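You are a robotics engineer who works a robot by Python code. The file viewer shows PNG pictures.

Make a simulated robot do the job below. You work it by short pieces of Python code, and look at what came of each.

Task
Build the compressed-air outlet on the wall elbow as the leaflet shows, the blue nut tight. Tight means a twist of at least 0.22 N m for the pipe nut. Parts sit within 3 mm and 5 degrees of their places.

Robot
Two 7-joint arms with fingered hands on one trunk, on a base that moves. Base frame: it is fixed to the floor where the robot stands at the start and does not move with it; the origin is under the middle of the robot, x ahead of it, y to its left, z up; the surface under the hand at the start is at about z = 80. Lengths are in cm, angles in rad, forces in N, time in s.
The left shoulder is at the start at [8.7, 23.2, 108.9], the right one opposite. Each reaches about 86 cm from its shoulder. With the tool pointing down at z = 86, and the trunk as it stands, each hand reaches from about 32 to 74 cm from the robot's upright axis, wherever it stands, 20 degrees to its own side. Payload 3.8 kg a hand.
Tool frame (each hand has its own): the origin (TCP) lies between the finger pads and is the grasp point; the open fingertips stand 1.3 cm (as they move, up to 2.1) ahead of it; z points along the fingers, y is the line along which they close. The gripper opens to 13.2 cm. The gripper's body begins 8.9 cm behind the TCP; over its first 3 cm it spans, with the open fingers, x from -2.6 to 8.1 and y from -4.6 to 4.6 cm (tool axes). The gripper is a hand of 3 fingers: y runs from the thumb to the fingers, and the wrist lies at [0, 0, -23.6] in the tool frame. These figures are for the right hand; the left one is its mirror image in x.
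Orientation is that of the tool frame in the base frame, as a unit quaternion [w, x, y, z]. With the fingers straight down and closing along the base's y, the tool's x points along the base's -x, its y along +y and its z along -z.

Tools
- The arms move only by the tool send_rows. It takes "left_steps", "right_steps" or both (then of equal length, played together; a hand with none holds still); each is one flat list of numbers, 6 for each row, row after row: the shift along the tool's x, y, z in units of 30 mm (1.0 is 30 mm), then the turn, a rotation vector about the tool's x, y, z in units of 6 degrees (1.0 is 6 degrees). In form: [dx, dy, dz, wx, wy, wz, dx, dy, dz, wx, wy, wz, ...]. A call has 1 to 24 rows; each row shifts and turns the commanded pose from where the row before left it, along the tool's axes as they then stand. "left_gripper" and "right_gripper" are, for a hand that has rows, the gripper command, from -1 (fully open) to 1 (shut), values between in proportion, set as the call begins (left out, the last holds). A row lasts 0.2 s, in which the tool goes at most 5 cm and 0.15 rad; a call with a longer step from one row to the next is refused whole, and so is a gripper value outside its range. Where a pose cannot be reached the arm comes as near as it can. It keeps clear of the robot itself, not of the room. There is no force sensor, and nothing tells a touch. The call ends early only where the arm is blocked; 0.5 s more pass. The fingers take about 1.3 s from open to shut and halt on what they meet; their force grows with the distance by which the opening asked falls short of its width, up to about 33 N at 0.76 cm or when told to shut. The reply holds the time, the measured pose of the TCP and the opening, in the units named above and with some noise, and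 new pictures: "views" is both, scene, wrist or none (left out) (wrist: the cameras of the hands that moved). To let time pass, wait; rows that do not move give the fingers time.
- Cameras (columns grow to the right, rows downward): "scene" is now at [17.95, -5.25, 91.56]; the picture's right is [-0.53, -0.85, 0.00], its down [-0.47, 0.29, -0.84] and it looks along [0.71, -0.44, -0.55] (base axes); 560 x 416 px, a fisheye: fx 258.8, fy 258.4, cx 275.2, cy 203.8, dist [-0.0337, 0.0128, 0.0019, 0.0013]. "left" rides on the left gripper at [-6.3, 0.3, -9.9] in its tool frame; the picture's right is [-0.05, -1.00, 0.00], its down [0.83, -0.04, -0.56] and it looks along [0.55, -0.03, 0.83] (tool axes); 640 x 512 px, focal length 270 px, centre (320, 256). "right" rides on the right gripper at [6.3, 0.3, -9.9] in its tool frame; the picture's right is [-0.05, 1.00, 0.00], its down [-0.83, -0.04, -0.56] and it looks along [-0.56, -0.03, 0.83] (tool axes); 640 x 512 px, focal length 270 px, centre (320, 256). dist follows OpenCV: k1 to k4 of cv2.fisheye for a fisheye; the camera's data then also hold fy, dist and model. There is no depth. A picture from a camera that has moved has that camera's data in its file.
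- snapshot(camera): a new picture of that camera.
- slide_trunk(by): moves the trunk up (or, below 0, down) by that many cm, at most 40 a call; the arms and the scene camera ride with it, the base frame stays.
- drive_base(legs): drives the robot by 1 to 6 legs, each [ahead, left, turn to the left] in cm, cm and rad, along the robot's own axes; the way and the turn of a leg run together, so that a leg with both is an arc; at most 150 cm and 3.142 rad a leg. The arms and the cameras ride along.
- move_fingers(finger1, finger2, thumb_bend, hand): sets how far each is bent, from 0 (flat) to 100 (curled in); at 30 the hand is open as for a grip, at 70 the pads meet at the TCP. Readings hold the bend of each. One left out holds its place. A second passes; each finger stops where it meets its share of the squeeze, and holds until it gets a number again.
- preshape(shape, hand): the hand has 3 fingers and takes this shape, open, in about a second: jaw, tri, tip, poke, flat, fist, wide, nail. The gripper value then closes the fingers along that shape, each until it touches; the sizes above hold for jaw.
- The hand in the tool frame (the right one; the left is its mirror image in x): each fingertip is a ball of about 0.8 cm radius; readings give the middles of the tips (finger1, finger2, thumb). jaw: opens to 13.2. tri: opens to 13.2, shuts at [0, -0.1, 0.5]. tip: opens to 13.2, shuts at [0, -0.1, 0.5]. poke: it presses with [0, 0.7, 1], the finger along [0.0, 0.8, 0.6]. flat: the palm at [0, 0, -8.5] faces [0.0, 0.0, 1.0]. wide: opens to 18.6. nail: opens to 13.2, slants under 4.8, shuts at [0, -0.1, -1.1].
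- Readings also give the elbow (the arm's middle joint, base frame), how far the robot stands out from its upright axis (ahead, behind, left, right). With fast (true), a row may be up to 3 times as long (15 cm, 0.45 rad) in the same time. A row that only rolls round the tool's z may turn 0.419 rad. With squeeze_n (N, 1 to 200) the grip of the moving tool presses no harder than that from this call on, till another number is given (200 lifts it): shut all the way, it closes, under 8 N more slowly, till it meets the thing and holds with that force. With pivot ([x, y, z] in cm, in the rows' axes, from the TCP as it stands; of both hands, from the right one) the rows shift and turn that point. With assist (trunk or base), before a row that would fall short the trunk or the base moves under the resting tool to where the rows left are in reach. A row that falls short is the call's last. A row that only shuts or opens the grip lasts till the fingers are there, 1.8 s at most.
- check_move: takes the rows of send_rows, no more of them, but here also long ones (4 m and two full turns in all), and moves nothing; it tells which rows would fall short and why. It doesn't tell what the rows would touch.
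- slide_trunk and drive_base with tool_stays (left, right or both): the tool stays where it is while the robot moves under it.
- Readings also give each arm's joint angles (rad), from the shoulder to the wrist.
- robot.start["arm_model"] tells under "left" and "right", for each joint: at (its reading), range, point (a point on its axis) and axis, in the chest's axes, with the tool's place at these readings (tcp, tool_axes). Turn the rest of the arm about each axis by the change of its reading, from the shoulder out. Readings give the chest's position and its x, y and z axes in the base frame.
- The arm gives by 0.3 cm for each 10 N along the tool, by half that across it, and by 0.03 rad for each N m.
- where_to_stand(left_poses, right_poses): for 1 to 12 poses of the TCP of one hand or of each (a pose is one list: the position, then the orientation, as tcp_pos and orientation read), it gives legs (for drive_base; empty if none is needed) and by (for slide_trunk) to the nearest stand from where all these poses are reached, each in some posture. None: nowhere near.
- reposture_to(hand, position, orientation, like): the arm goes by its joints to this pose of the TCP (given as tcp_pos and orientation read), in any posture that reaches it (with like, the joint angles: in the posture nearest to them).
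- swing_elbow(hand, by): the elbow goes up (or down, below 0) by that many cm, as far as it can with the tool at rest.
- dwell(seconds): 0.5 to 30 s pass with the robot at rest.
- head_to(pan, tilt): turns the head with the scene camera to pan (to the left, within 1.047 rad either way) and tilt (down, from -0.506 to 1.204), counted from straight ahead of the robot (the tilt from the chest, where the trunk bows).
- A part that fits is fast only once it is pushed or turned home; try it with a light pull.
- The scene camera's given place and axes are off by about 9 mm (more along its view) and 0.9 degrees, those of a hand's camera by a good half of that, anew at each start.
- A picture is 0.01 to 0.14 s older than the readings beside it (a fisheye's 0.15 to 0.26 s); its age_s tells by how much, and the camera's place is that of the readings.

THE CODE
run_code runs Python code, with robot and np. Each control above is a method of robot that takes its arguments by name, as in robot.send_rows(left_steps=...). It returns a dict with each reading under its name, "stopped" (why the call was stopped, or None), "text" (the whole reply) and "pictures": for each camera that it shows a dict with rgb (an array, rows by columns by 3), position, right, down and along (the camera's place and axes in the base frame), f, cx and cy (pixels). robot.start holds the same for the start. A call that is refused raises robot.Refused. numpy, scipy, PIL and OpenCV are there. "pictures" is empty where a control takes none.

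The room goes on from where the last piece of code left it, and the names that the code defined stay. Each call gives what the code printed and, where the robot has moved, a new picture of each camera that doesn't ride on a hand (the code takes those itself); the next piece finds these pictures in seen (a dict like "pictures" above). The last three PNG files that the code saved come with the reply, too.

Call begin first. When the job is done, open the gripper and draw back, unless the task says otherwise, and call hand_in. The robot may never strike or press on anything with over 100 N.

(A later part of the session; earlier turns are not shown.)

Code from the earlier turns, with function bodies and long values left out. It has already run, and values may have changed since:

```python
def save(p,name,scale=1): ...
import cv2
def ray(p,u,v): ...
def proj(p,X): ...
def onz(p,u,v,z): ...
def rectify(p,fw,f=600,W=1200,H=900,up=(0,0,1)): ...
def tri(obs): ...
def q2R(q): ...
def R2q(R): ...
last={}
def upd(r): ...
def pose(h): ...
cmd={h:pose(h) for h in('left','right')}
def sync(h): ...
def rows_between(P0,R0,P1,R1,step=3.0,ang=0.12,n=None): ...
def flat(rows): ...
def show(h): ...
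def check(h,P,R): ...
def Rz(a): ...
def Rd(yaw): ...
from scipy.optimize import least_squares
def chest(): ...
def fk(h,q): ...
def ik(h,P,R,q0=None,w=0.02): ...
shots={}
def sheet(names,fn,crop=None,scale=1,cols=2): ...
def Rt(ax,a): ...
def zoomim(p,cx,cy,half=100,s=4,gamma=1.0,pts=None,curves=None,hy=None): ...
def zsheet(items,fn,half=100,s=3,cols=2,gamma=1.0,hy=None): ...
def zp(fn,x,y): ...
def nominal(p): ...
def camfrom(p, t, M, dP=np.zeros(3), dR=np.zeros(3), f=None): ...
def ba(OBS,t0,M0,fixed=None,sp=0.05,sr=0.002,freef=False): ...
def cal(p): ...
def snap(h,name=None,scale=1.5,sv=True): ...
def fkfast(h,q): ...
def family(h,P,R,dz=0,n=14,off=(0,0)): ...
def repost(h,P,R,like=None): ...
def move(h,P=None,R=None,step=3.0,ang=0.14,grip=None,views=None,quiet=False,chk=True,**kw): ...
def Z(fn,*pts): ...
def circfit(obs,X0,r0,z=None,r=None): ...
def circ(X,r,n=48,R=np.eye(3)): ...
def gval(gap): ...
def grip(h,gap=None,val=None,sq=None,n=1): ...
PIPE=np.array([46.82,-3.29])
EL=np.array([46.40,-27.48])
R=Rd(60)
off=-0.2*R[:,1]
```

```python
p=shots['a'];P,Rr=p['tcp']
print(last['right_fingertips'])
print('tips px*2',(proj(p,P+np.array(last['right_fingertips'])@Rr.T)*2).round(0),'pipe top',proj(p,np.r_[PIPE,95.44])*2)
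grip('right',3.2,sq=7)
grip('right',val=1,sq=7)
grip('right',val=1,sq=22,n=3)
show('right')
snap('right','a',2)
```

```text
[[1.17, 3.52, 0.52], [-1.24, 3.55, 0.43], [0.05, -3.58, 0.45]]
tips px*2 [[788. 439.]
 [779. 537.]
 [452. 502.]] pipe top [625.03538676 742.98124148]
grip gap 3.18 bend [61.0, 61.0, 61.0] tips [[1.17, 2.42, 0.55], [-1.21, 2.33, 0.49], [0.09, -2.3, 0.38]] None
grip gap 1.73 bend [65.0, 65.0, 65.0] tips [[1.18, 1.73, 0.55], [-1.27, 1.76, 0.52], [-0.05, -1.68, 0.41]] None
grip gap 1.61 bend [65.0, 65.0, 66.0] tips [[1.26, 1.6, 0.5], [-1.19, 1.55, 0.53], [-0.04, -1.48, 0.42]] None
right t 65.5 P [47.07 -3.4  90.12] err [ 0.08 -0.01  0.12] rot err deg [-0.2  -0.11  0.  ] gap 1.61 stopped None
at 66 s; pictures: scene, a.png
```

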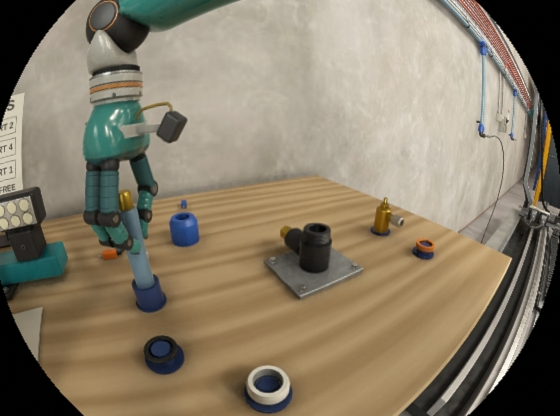

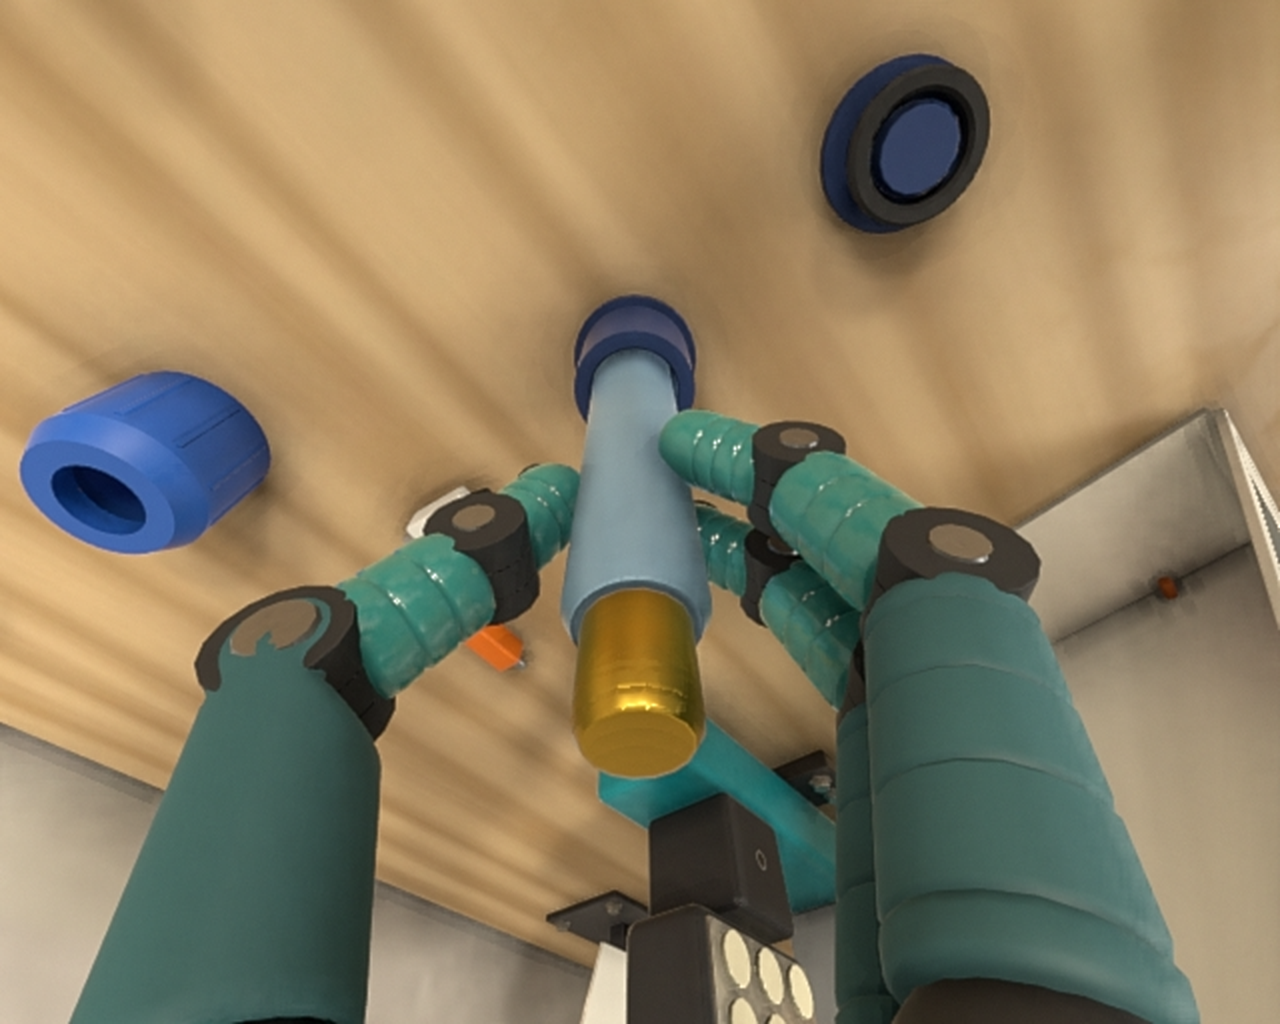

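```python
move('right',cmd['right'][0]+[0,0,4],step=1.0)
move('right',cmd['right'][0]+[0,0,6],step=2.0)
snap('right','h0',sv=False)
move('right',np.r_[EL,100]+off,step=2.5)
robot.head_to(pan=-0.55,tilt=0.15)
snap('right','h1',2);snap('scene','hs1',2.5)
```

```text
right t 66.8 P [47.   -3.39 93.93] err [ 0.01  0.   -0.07] rot err deg [-0.1  -0.06  0.  ] gap 1.61 stopped None
right t 67.7 P [ 46.81  -3.22 100.05] err [-0.18  0.17  0.05] rot err deg [-0.2  -0.11  0.  ] gap 1.61 stopped None
right t 70.2 P [ 46.35 -27.41 100.02] err [-0.22  0.17  0.02] rot err deg [-0.1  -0.06  0.  ] gap 1.64 stopped None
at 71 s; pictures: scene, h1.png, hs1.png
```

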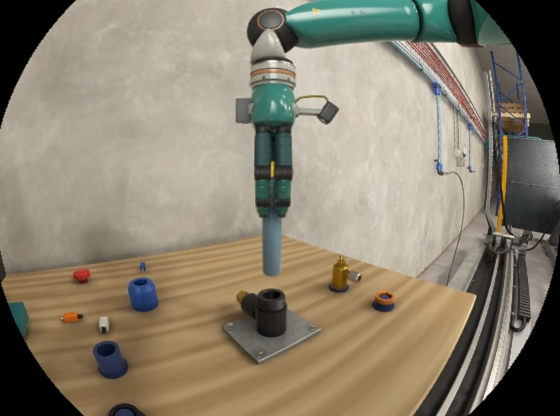

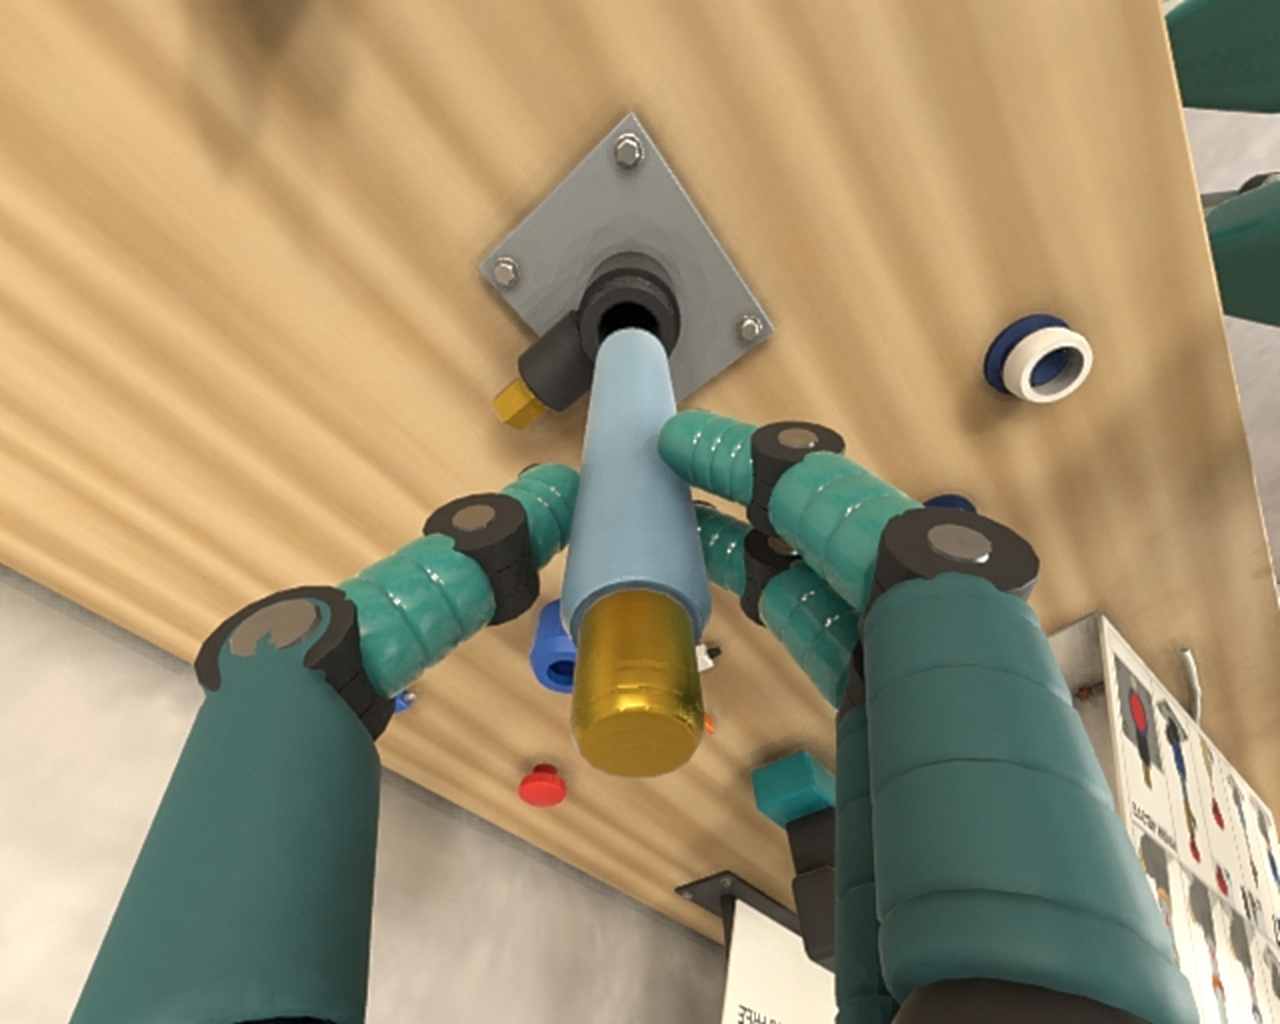

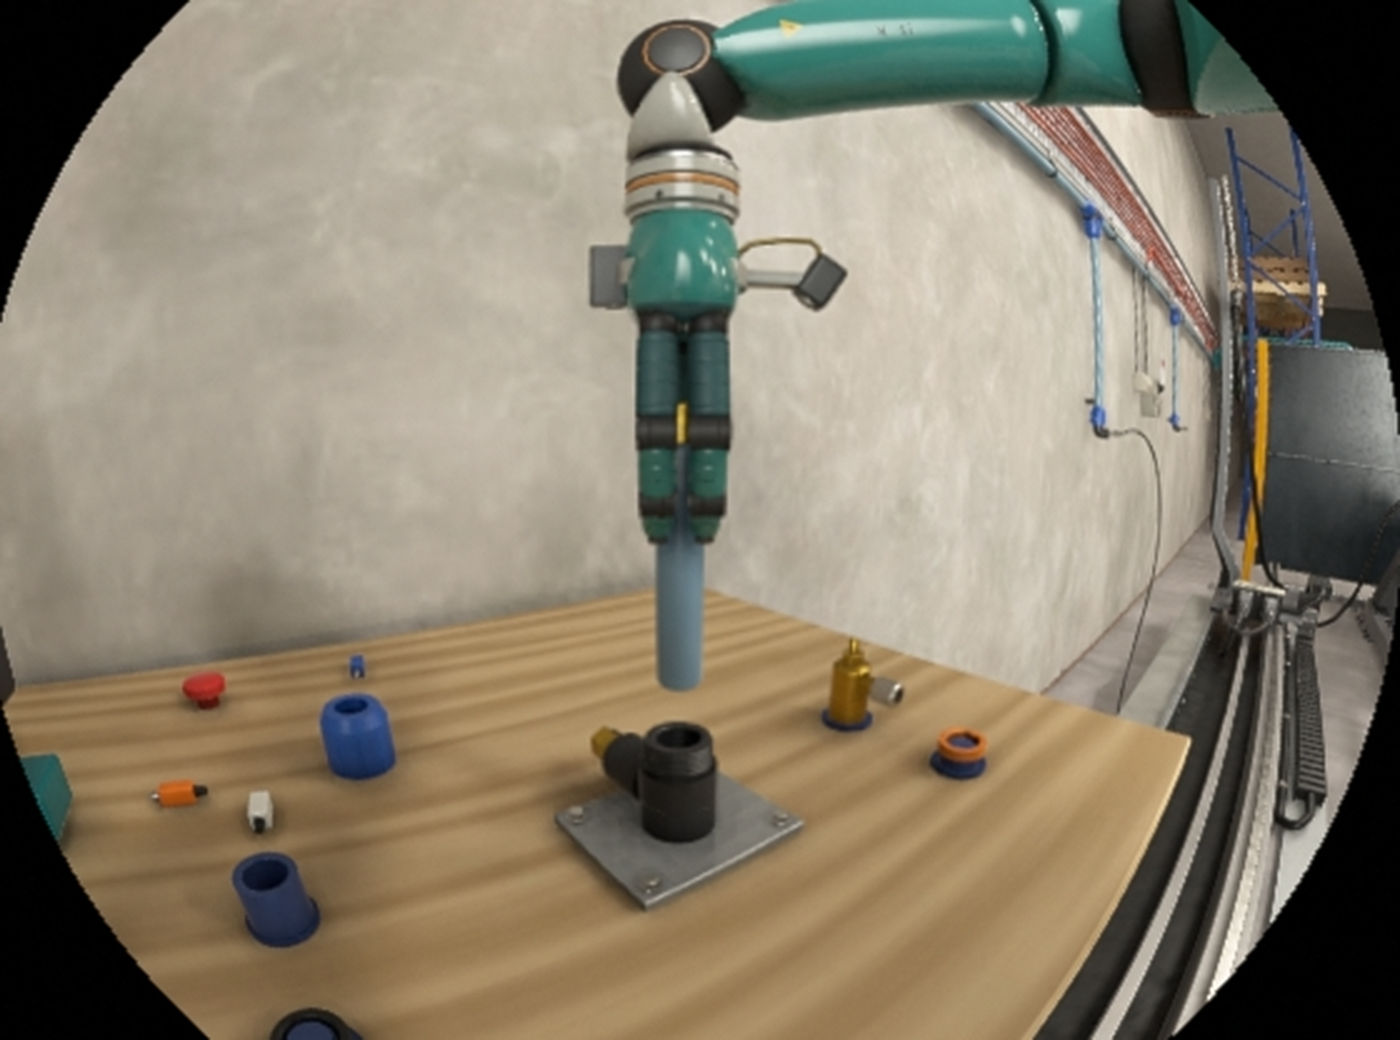

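```python
move('right',cmd['right'][0]+[0,0,-3],step=1.5)
p=snap('right','h2',sv=False);s=snap('scene','hs2',sv=False)
print(proj(p,np.r_[EL,86.9]),proj(s,np.r_[EL,86.9]))
zsheet([('h2',316,175,dict(curves=[proj(p,circ(np.r_[EL,86.9],1.3)),proj(p,circ(np.r_[EL,86.9],1.95))])),('hs2',272,285)],'a.png',half=40,hy=50,s=9,gamma=0.7)
```

```text
right t 72.1 P [ 46.61 -27.46  97.09] err [0.04 0.12 0.09] rot err deg [-0.2  -0.11  0.  ] gap 1.64 stopped None
[315.06442415 175.54985486] [275.34594592 303.71860839]
at 72 s; pictures: scene, a.png
```

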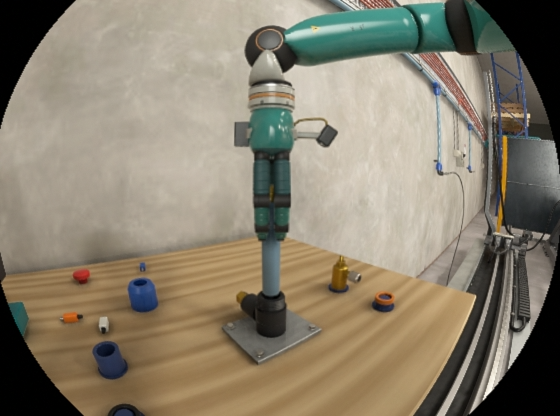

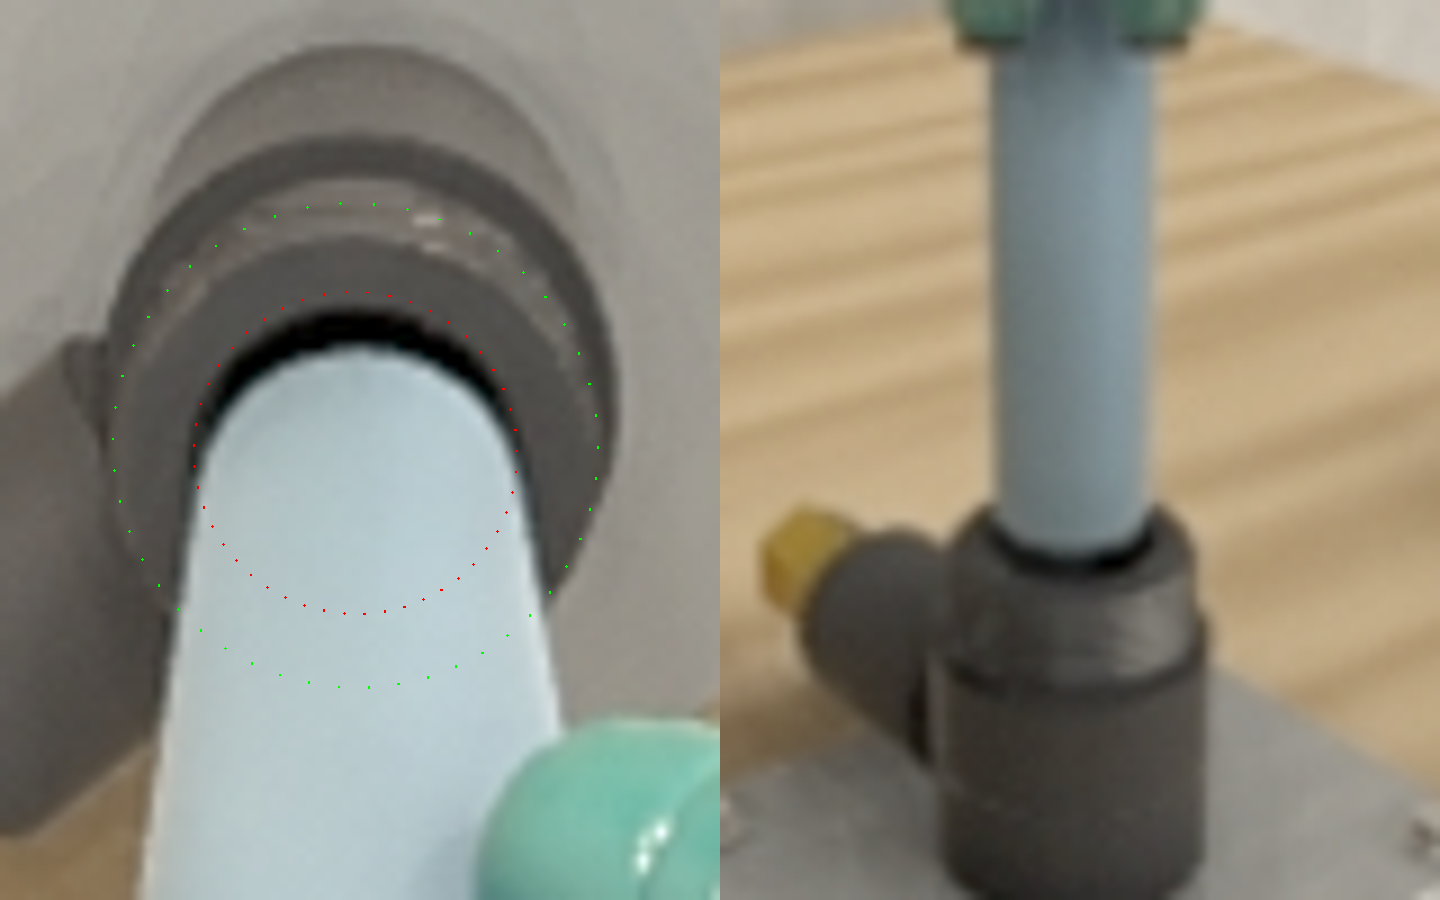

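```python
def brass_top(p):
    a=p['rgb'].astype(int)[280:460,270:370];m=(a[...,0]>110)&(a[...,2]<0.42*a[...,0])&(a[...,1]>0.5*a[...,0])
    n,l,st,c=cv2.connectedComponentsWithStats(m.astype(np.uint8));i=1+np.argmax(st[1:,4]);return (c[i]+[270,280]).round(1),st[i,1]+st[i,3]+280
print(brass_top(p))
for k in range(4):
    move('right',cmd['right'][0]+[0,0,-0.8],step=0.4)
    p=snap('right','h3',sv=False);print(brass_top(p))
    if pose('right')[0][2]-cmd['right'][0][2]>0.4: break
snap('right','h3',1.5);snap('scene','hs3',2)
```

```text
(array([316.8, 345.4]), np.int32(389))
right t 72.7 P [ 46.53 -27.5   96.18] err [-0.04  0.08 -0.02] rot err deg [-0.1  -0.06  0.  ] gap 1.64 stopped None
(array([316.9, 345.9]), np.int32(389))
right t 73.4 P [ 46.66 -27.64  95.38] err [ 0.09 -0.06 -0.02] rot err deg [-0.26 -0.02  0.  ] gap 1.64 stopped None
(array([315.1, 343.9]), np.int32(388))
right t 74.1 P [ 46.62 -27.55  94.76] err [0.05 0.03 0.16] rot err deg [-0.1  -0.06  0.  ] gap 1.64 stopped None
(array([315.7, 344.1]), np.int32(389))
right t 75.0 P [ 46.55 -27.51  93.9 ] err [-0.02  0.07  0.1 ] rot err deg [-0.1  -0.06  0.  ] gap 1.64 stopped None
(array([315.9, 344.6]), np.int32(389))
at 75 s; pictures: scene, h3.png, hs3.png
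```

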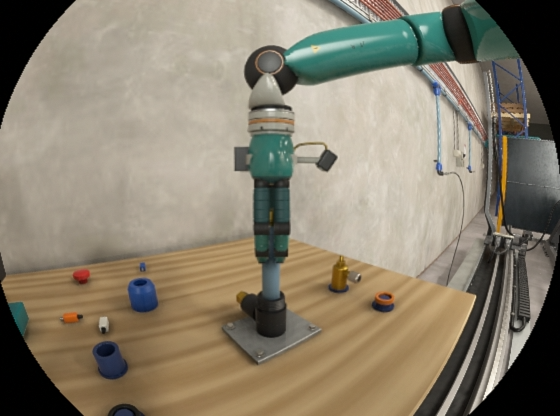

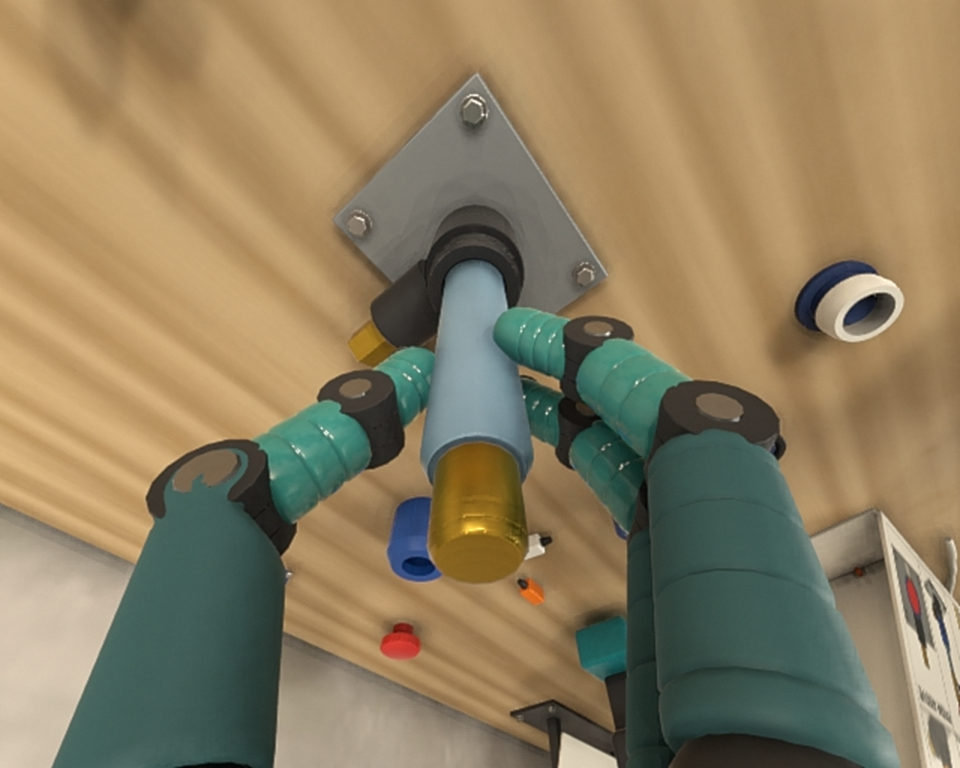

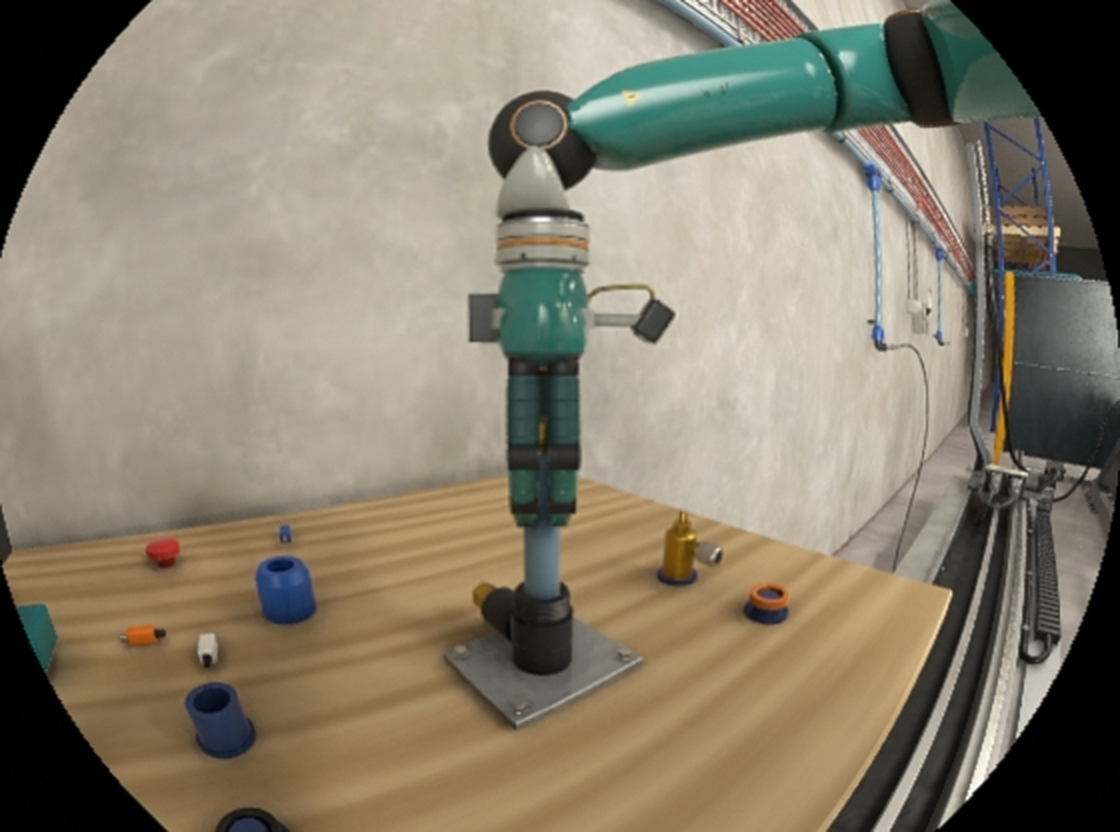

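```python
for k in range(8):
    move('right',cmd['right'][0]+[0,0,-0.35],step=0.35)
    p=snap('right','h3',sv=False);bt=brass_top(p);print(bt,p['tcp'][0].round(2))
    if p['tcp'][0][2]-cmd['right'][0][2]>0.45 or bt[1]>396: break
snap('right','h3',1.5)
```

```text
right t 75.5 P [ 46.63 -27.66  93.49] err [ 0.06 -0.08  0.04] rot err deg [-0.1  -0.06  0.  ] gap 1.64 stopped None
(array([316.1, 347.5]), np.int32(389)) [ 46.65 -27.65  93.49]
right t 76.2 P [ 46.58 -27.55  93.13] err [0.01 0.03 0.03] rot err deg [-0.1  -0.06  0.  ] gap 1.64 stopped None
(array([315.8, 344.6]), np.int32(389)) [ 46.57 -27.56  93.16]
right t 76.6 P [ 46.56 -27.68  92.86] err [-0.01 -0.1   0.11] rot err deg [-0.1  -0.06  0.  ] gap 1.64 stopped None
(array([315.6, 344. ]), np.int32(389)) [ 46.61 -27.64  92.85]
right t 77.2 P [ 46.62 -27.5   92.47] err [0.05 0.08 0.07] rot err deg [-0.2  -0.11  0.  ] gap 1.63 stopped None
(array([315.1, 345. ]), np.int32(389)) [ 46.58 -27.56  92.54]
right t 77.6 P [ 46.66 -27.48  92.43] err [0.09 0.1  0.38] rot err deg [-0.14 -0.21  0.  ] gap 1.64 stopped None
(array([314.7, 346.6]), np.int32(391)) [ 46.67 -27.53  92.49]
right t 78.1 P [ 46.64 -27.64  92.51] err [ 0.07 -0.06  0.81] rot err deg [ 0.02 -0.26  0.  ] gap 1.69 stopped None
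(array([313.4, 348.6]), np.int32(393)) [ 46.68 -27.62  92.49]
at 78 s; pictures: scene, h3.png
```

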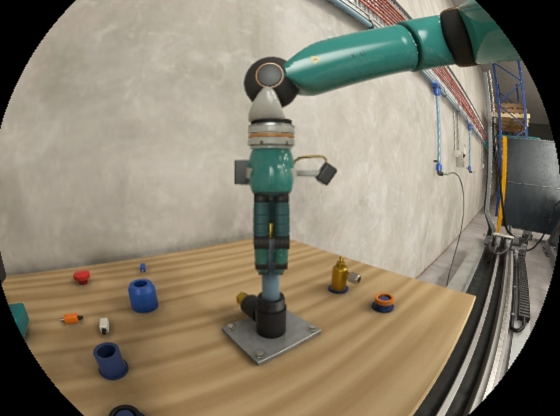

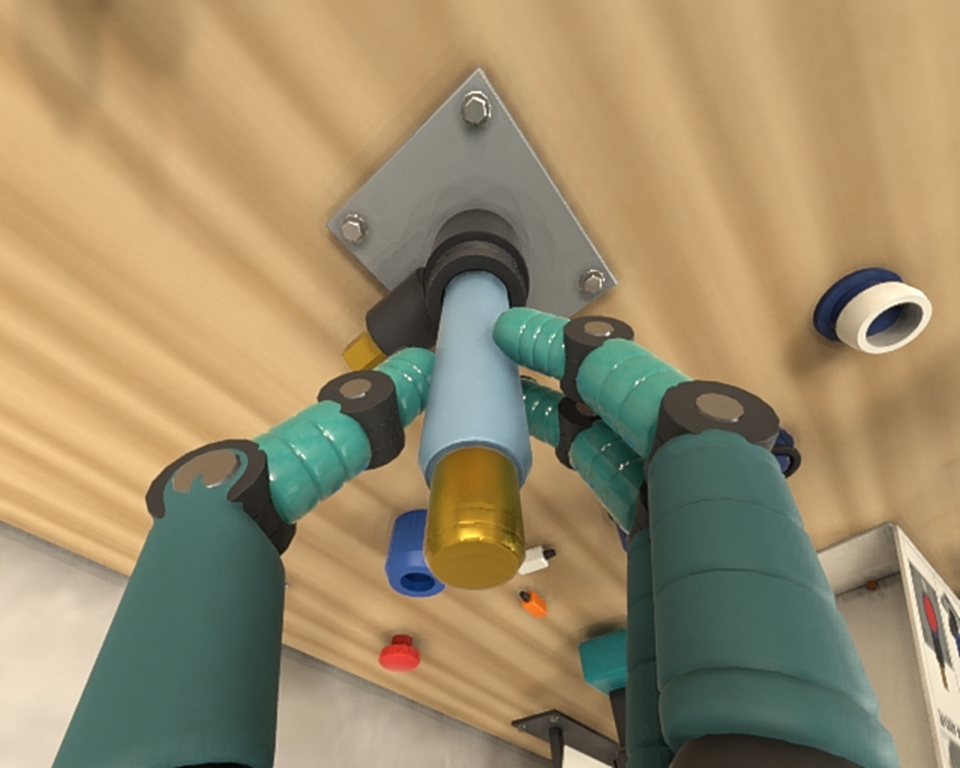

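```python
move('right',[cmd['right'][0][0],cmd['right'][0][1],92.45],step=0.5)
grip('right',5.5)
snap('right','t0',sv=False)
move('right',[cmd['right'][0][0],cmd['right'][0][1],103],step=2.5)
snap('right','t1',sv=False);snap('scene','ts1',2)
move('right',R=Rd(150));snap('right','t2',sv=False)
move('right',[38,-8,103],Rd(90))
move('right',[37,-5,89],Rd(90));snap('right','k0',sv=False)
sheet(['t0','t1','t2','k0'],'a.png')
```

```text
right t 79.0 P [ 46.55 -27.6   92.41] err [-0.02 -0.02 -0.04] rot err deg [-0.2  -0.11  0.  ] gap 1.58 stopped None
grip gap 5.38 bend [54.0, 54.0, 54.0] tips [[1.21, 3.53, 0.51], [-1.21, 3.44, 0.53], [-0.02, -3.59, 0.42]] None
right t 81.9 P [ 46.56 -27.77 103.  ] err [-0.01 -0.19  0.  ] rot err deg [-0.2  -0.11  0.  ] gap 5.37 stopped None
right t 84.8 P [ 46.55 -27.65 103.12] err [-0.02 -0.07  0.12] rot err deg [0.   0.   0.09] gap 5.37 stopped None
right t 87.0 P [ 37.94  -7.87 103.1 ] err [-0.06  0.13  0.1 ] rot err deg [ 0.08 -0.08  0.  ] gap 5.37 stopped None
right t 88.4 P [37.11 -5.05 89.09] err [ 0.11 -0.05  0.09] rot err deg [ 0.08 -0.08  0.  ] gap 5.37 stopped None
at 88 s; pictures: scene, ts1.png, a.png
```

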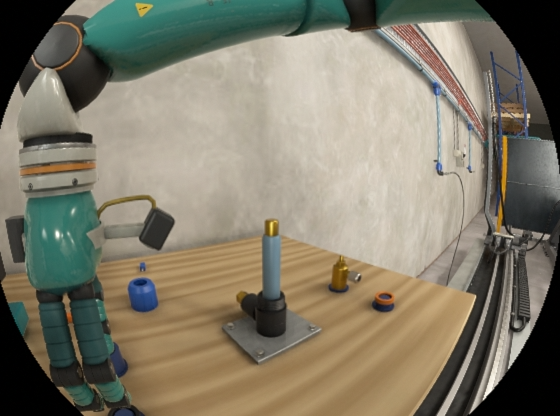

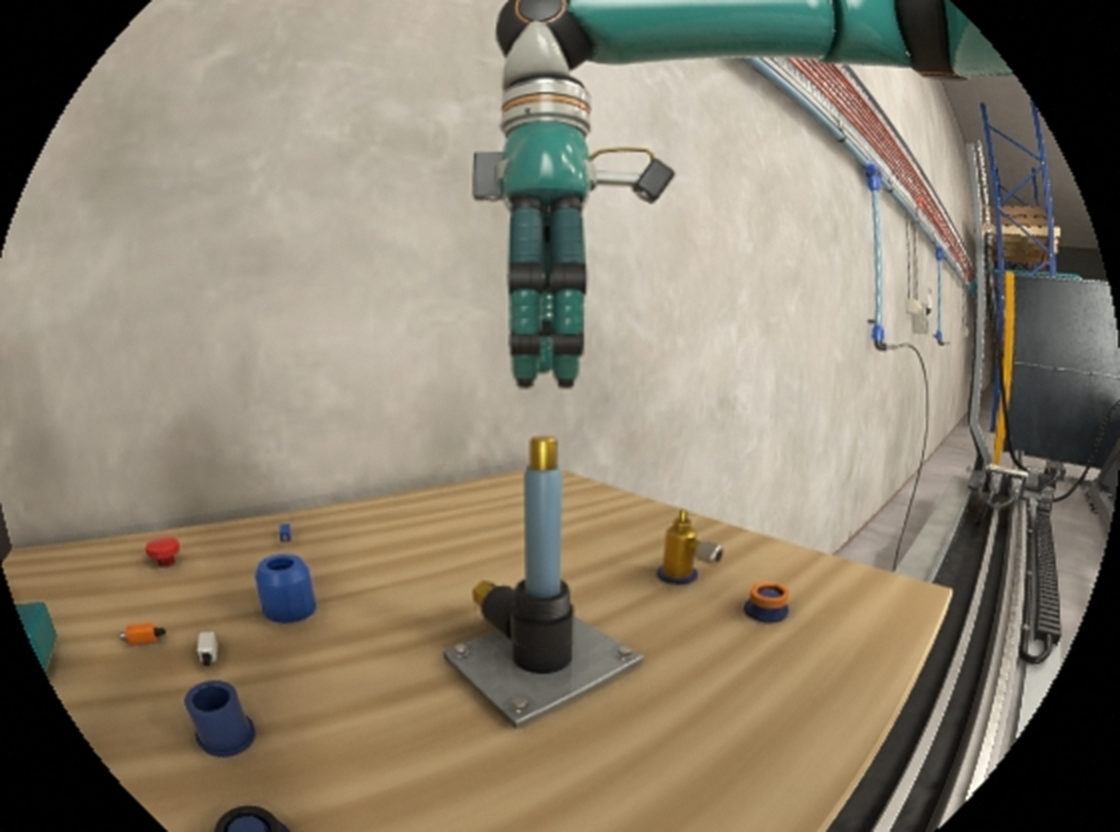

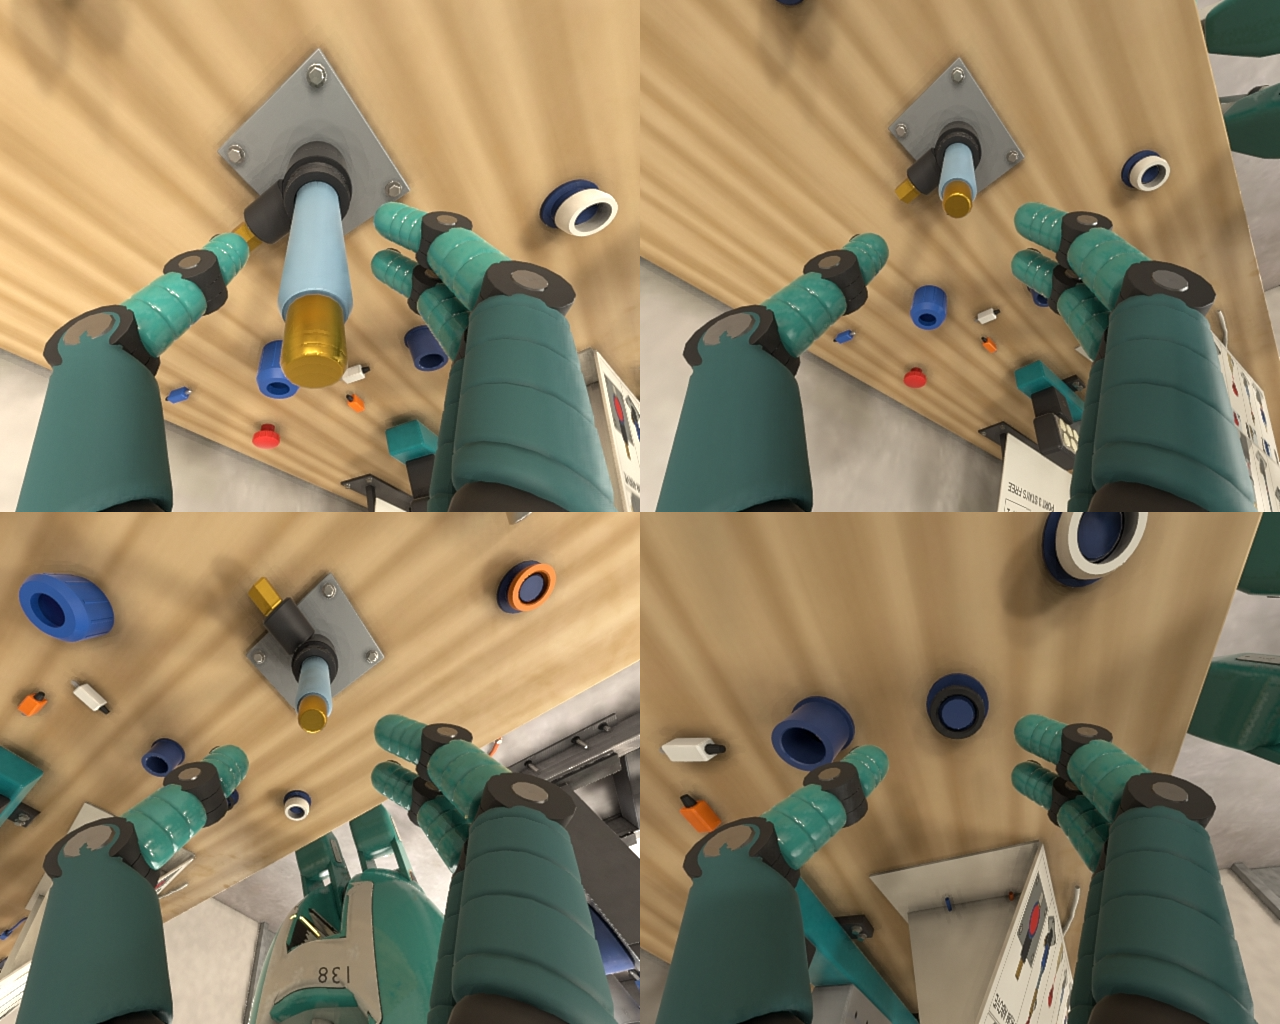

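```python
move('right',[37.5,-4.5,87],Rd(170));snap('right','k1',sv=False)
move('right',[36,-4.5,87],Rd(20));snap('right','k2',sv=False)
shots['s0']=robot.start['pictures']['scene']
its=[]
for n in['k0','k1','k2','a']:
    u,v=proj(shots[n],[37,-4.5,82]);its.append((n,u,v))
zsheet(its,'a.png',half=52,s=6,gamma=0.6)
zsheet([('s0',138,190),('s0',279,198),('s0',408,118),('s0',158,108)],'b.png',half=40,s=7,gamma=0.6)
zsheet([('t0',315,365),('t1',318,203),('t2',313,208)],'c.png',half=40,s=6,cols=3)
```

```text
right t 90.7 P [37.54 -4.57 87.1 ] err [ 0.04 -0.07  0.1 ] rot err deg [0.   0.   0.13] gap 5.37 stopped None
right t 95.1 P [36.13 -4.46 86.98] err [ 0.13  0.04 -0.02] rot err deg [-0.09 -0.13  0.15] gap 5.37 stopped None
at 95 s; pictures: scene, a.png, b.png, c.png
```

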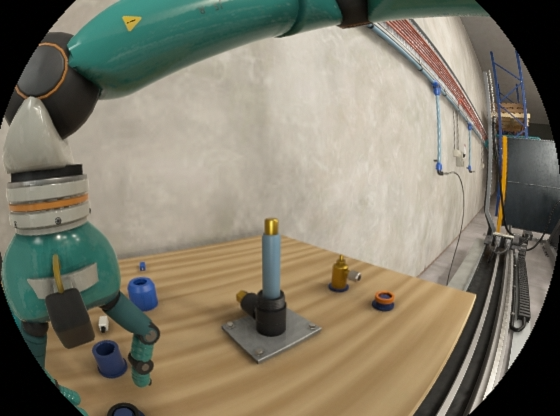

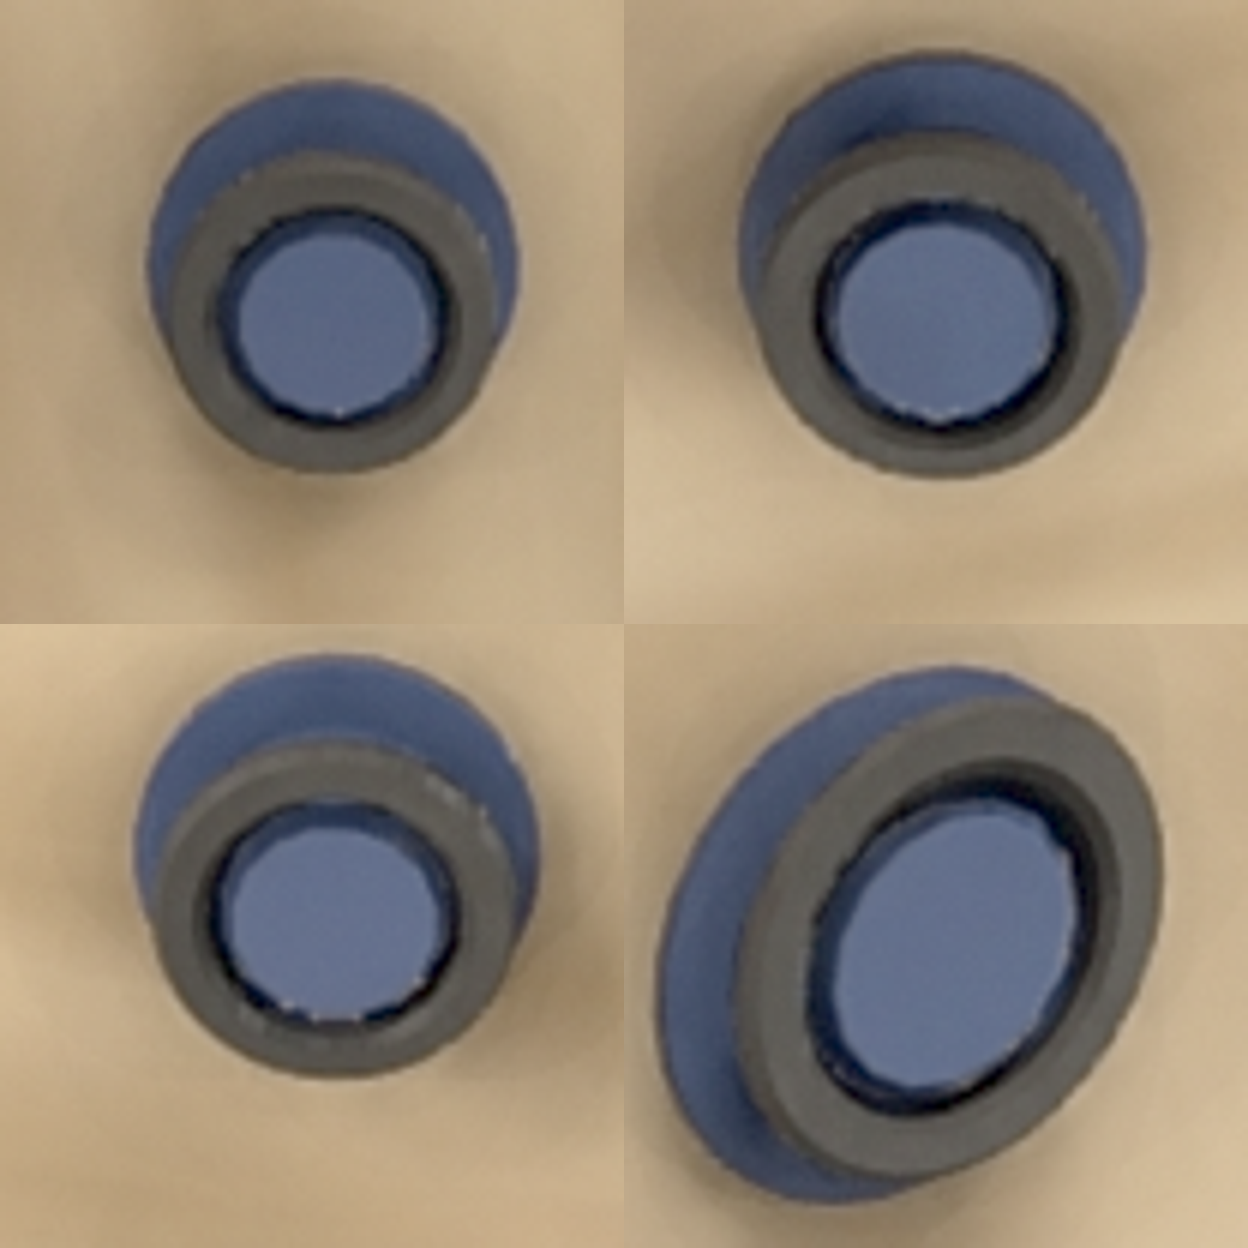

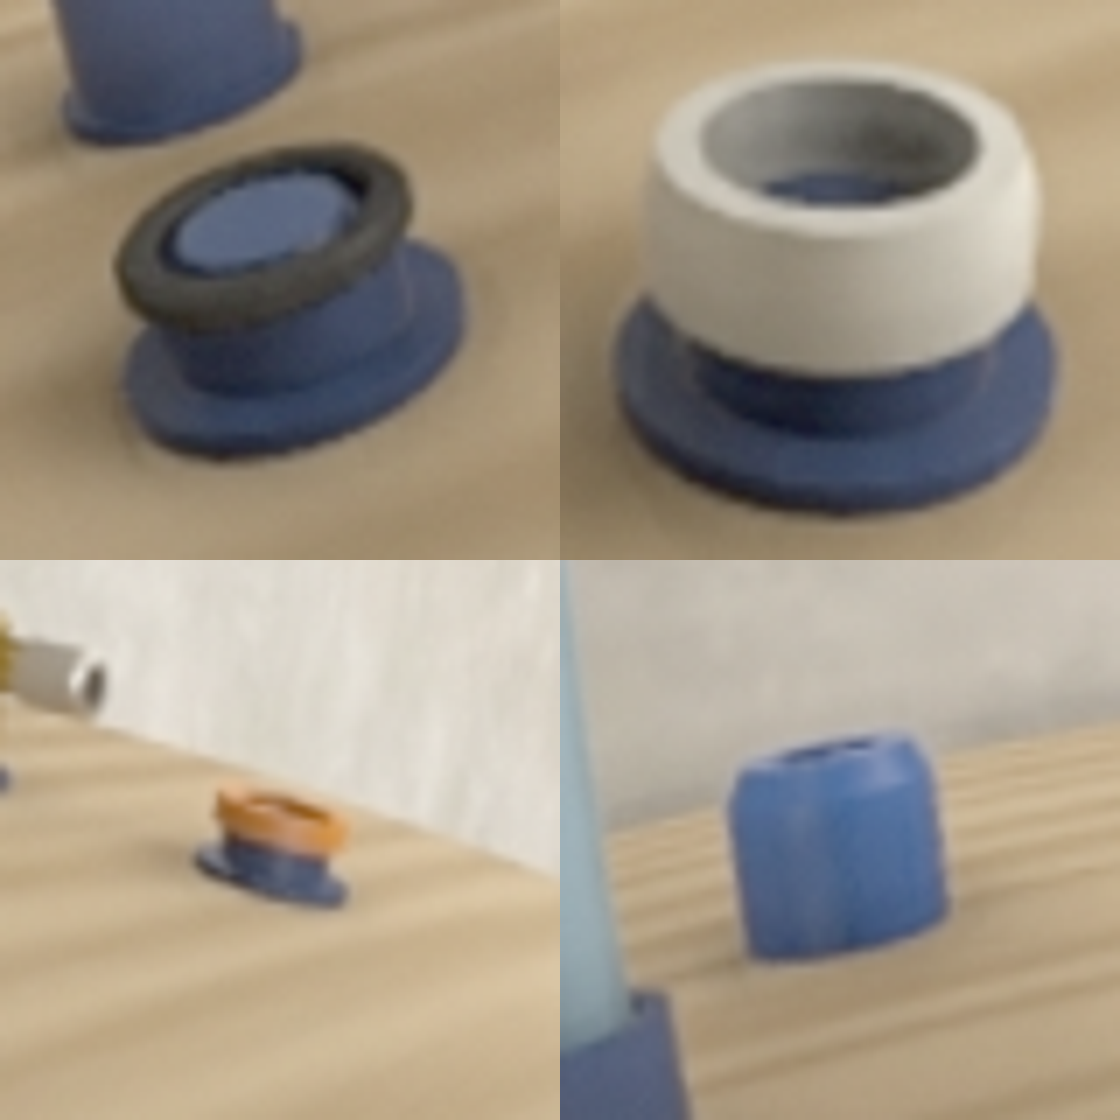

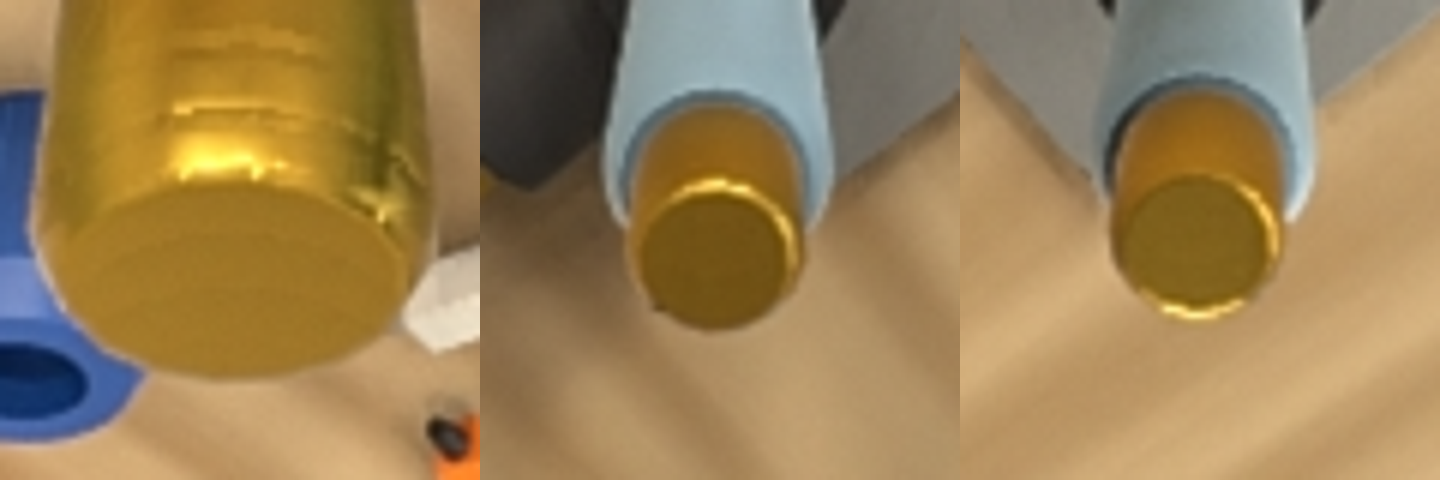

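```python
print('pipe top',tri(Z('c.png',(232,282),(715,260),(1193,240))))
ko=circfit(Z('a.png',(333,152),(167,318),(499,315),(333,473),(215,200),(450,200),(215,428),(450,425),
 (940,130),(758,310),(1122,305),(938,479),(810,185),(1070,185),(812,432),(1068,428),
 (337,741),(155,920),(517,918),(335,1079),(205,795),(465,795),(208,1035),(465,1030),
 (1020,697),(1163,870),(905,1180),(737,990)),[37,-4.5,82],1.8)
kp=circfit(Z('a.png',(335,232),(238,322),(430,322),(335,413),(943,222),(836,318),(1050,318),(941,416),(336,827),(232,922),(440,922),(336,1016),(990,812),(1075,905),(922,1086),(834,990)),[37,-4.5,82],1.0)
ki=circfit(Z('a.png',(335,207),(218,318),(450,316),(333,430),(940,200),(815,312),(1070,312),(940,432),(336,800),(208,915),(462,915)),[37,-4.5,82],1.3)
kb=circfit(Z('a.png',(335,80),(147,262),(520,262),(200,135),(465,133),(940,50),(738,245),(1146,245),(797,108),(1085,106),(338,654),(134,850),(541,850),(195,710),(482,710),(950,667),(657,1000),(840,1203)),[37,-4.5,80],2.2)
```

```text
pipe top (array([ 46.34377227, -27.50836147,  97.85582354]), [array([-0.3,  2.4]), array([ 0.5, -1.7]), array([-1. , -0.4])])
circle [36.89  -4.395 81.736  1.827] rms 0.047
circle [36.874 -4.393 81.826  1.039] rms 0.051
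circle [36.854 -4.424 81.804  1.26 ] rms 0.043
circle [36.885 -4.395 80.21   2.174] rms 0.045
at 95 s; pictures: none, as the robot has not moved
```

```python
R=Rd(60);off=-0.17*R[:,1]
K=np.array([36.885,-4.40,81.74])
move('right',K+off+[0,0,3.5],R)
move('right',K+off+[0,0,0.45],R,step=1)
p=snap('right','k3',sv=False);print(p['tcp'][0])
robot.head_to(pan=0.0,tilt=0.5)
s=snap('scene','ks3',sv=False)
zsheet([('k3',315,245,dict(curves=[proj(p,circ(K,1.83))])),('ks3',*proj(s,K+[0,0,1]))],'a.png',half=110,hy=80,s=3)
```

```text
right t 96.7 P [37.08 -4.48 85.26] err [0.05 0.   0.02] rot err deg [ 0.16 -0.04  0.  ] gap 5.37 stopped None
right t 97.9 P [37.05 -4.53 82.01] err [ 0.02 -0.04 -0.18] rot err deg [ 0.16 -0.04  0.  ] gap 5.37 stopped None
[37.0260164  -4.52040996 82.03515316]
at 99 s; pictures: scene, a.png
```

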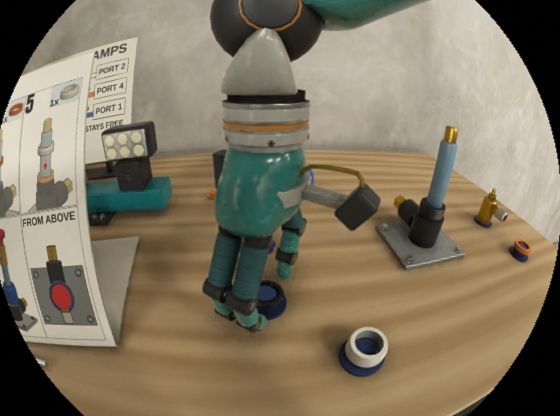

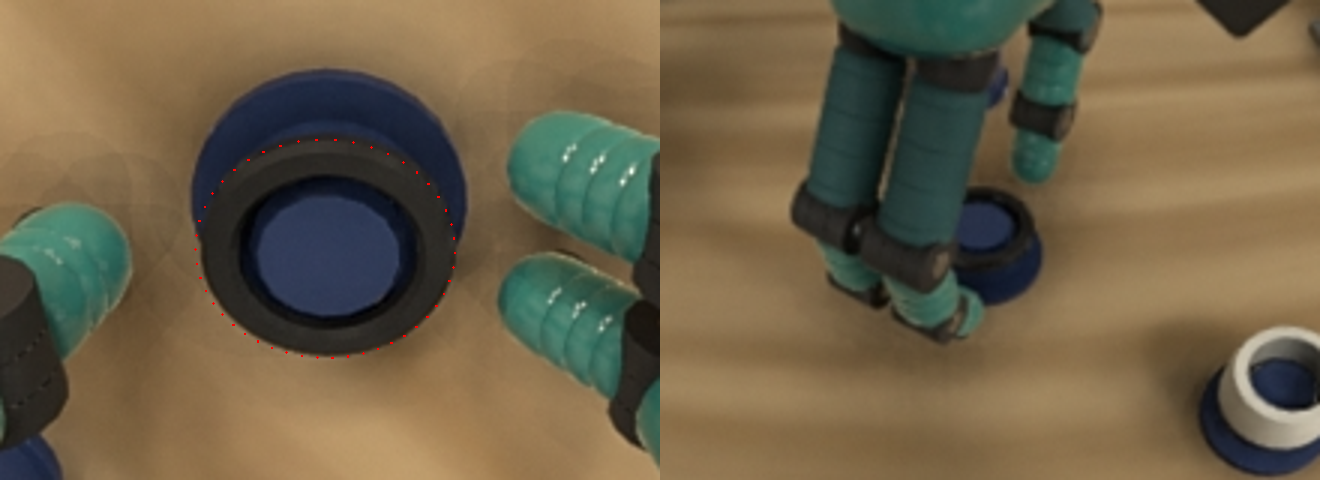

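```python
grip('right',4.2,sq=7)
grip('right',val=1,sq=7)
grip('right',val=1,sq=7,n=2)
p=snap('right','k4',sv=False);print(p['tcp'][0])
move('right',cmd['right'][0]+[0,0,2.4],step=0.6)
p=snap('right','k5',sv=False);s=snap('scene','ks5',sv=False)
zsheet([('k4',315,245),('k5',315,245),('ks5',*proj(s,K+[0,0,1]))],'a.png',half=80,hy=70,s=4)
```

```text
grip gap 4.14 bend [58.0, 57.0, 57.0] tips [[1.17, 2.86, 0.54], [-1.13, 2.89, 0.57], [0.0, -2.85, 0.36]] None
grip gap 3.12 bend [61.0, 61.0, 61.0] tips [[1.27, 2.25, 0.5], [-1.15, 2.33, 0.44], [0.01, -2.34, 0.4]] None
grip gap 2.99 bend [61.0, 61.0, 61.0] tips [[1.27, 2.25, 0.5], [-1.21, 2.21, 0.53], [0.01, -2.34, 0.4]] None
[37.00550878 -4.52987414 82.05515359]
right t 103.1 P [37.14 -4.64 84.63] err [ 0.11 -0.15  0.04] rot err deg [ 0.16 -0.04  0.  ] gap 2.99 stopped None
at 103 s; pictures: scene, a.png
```

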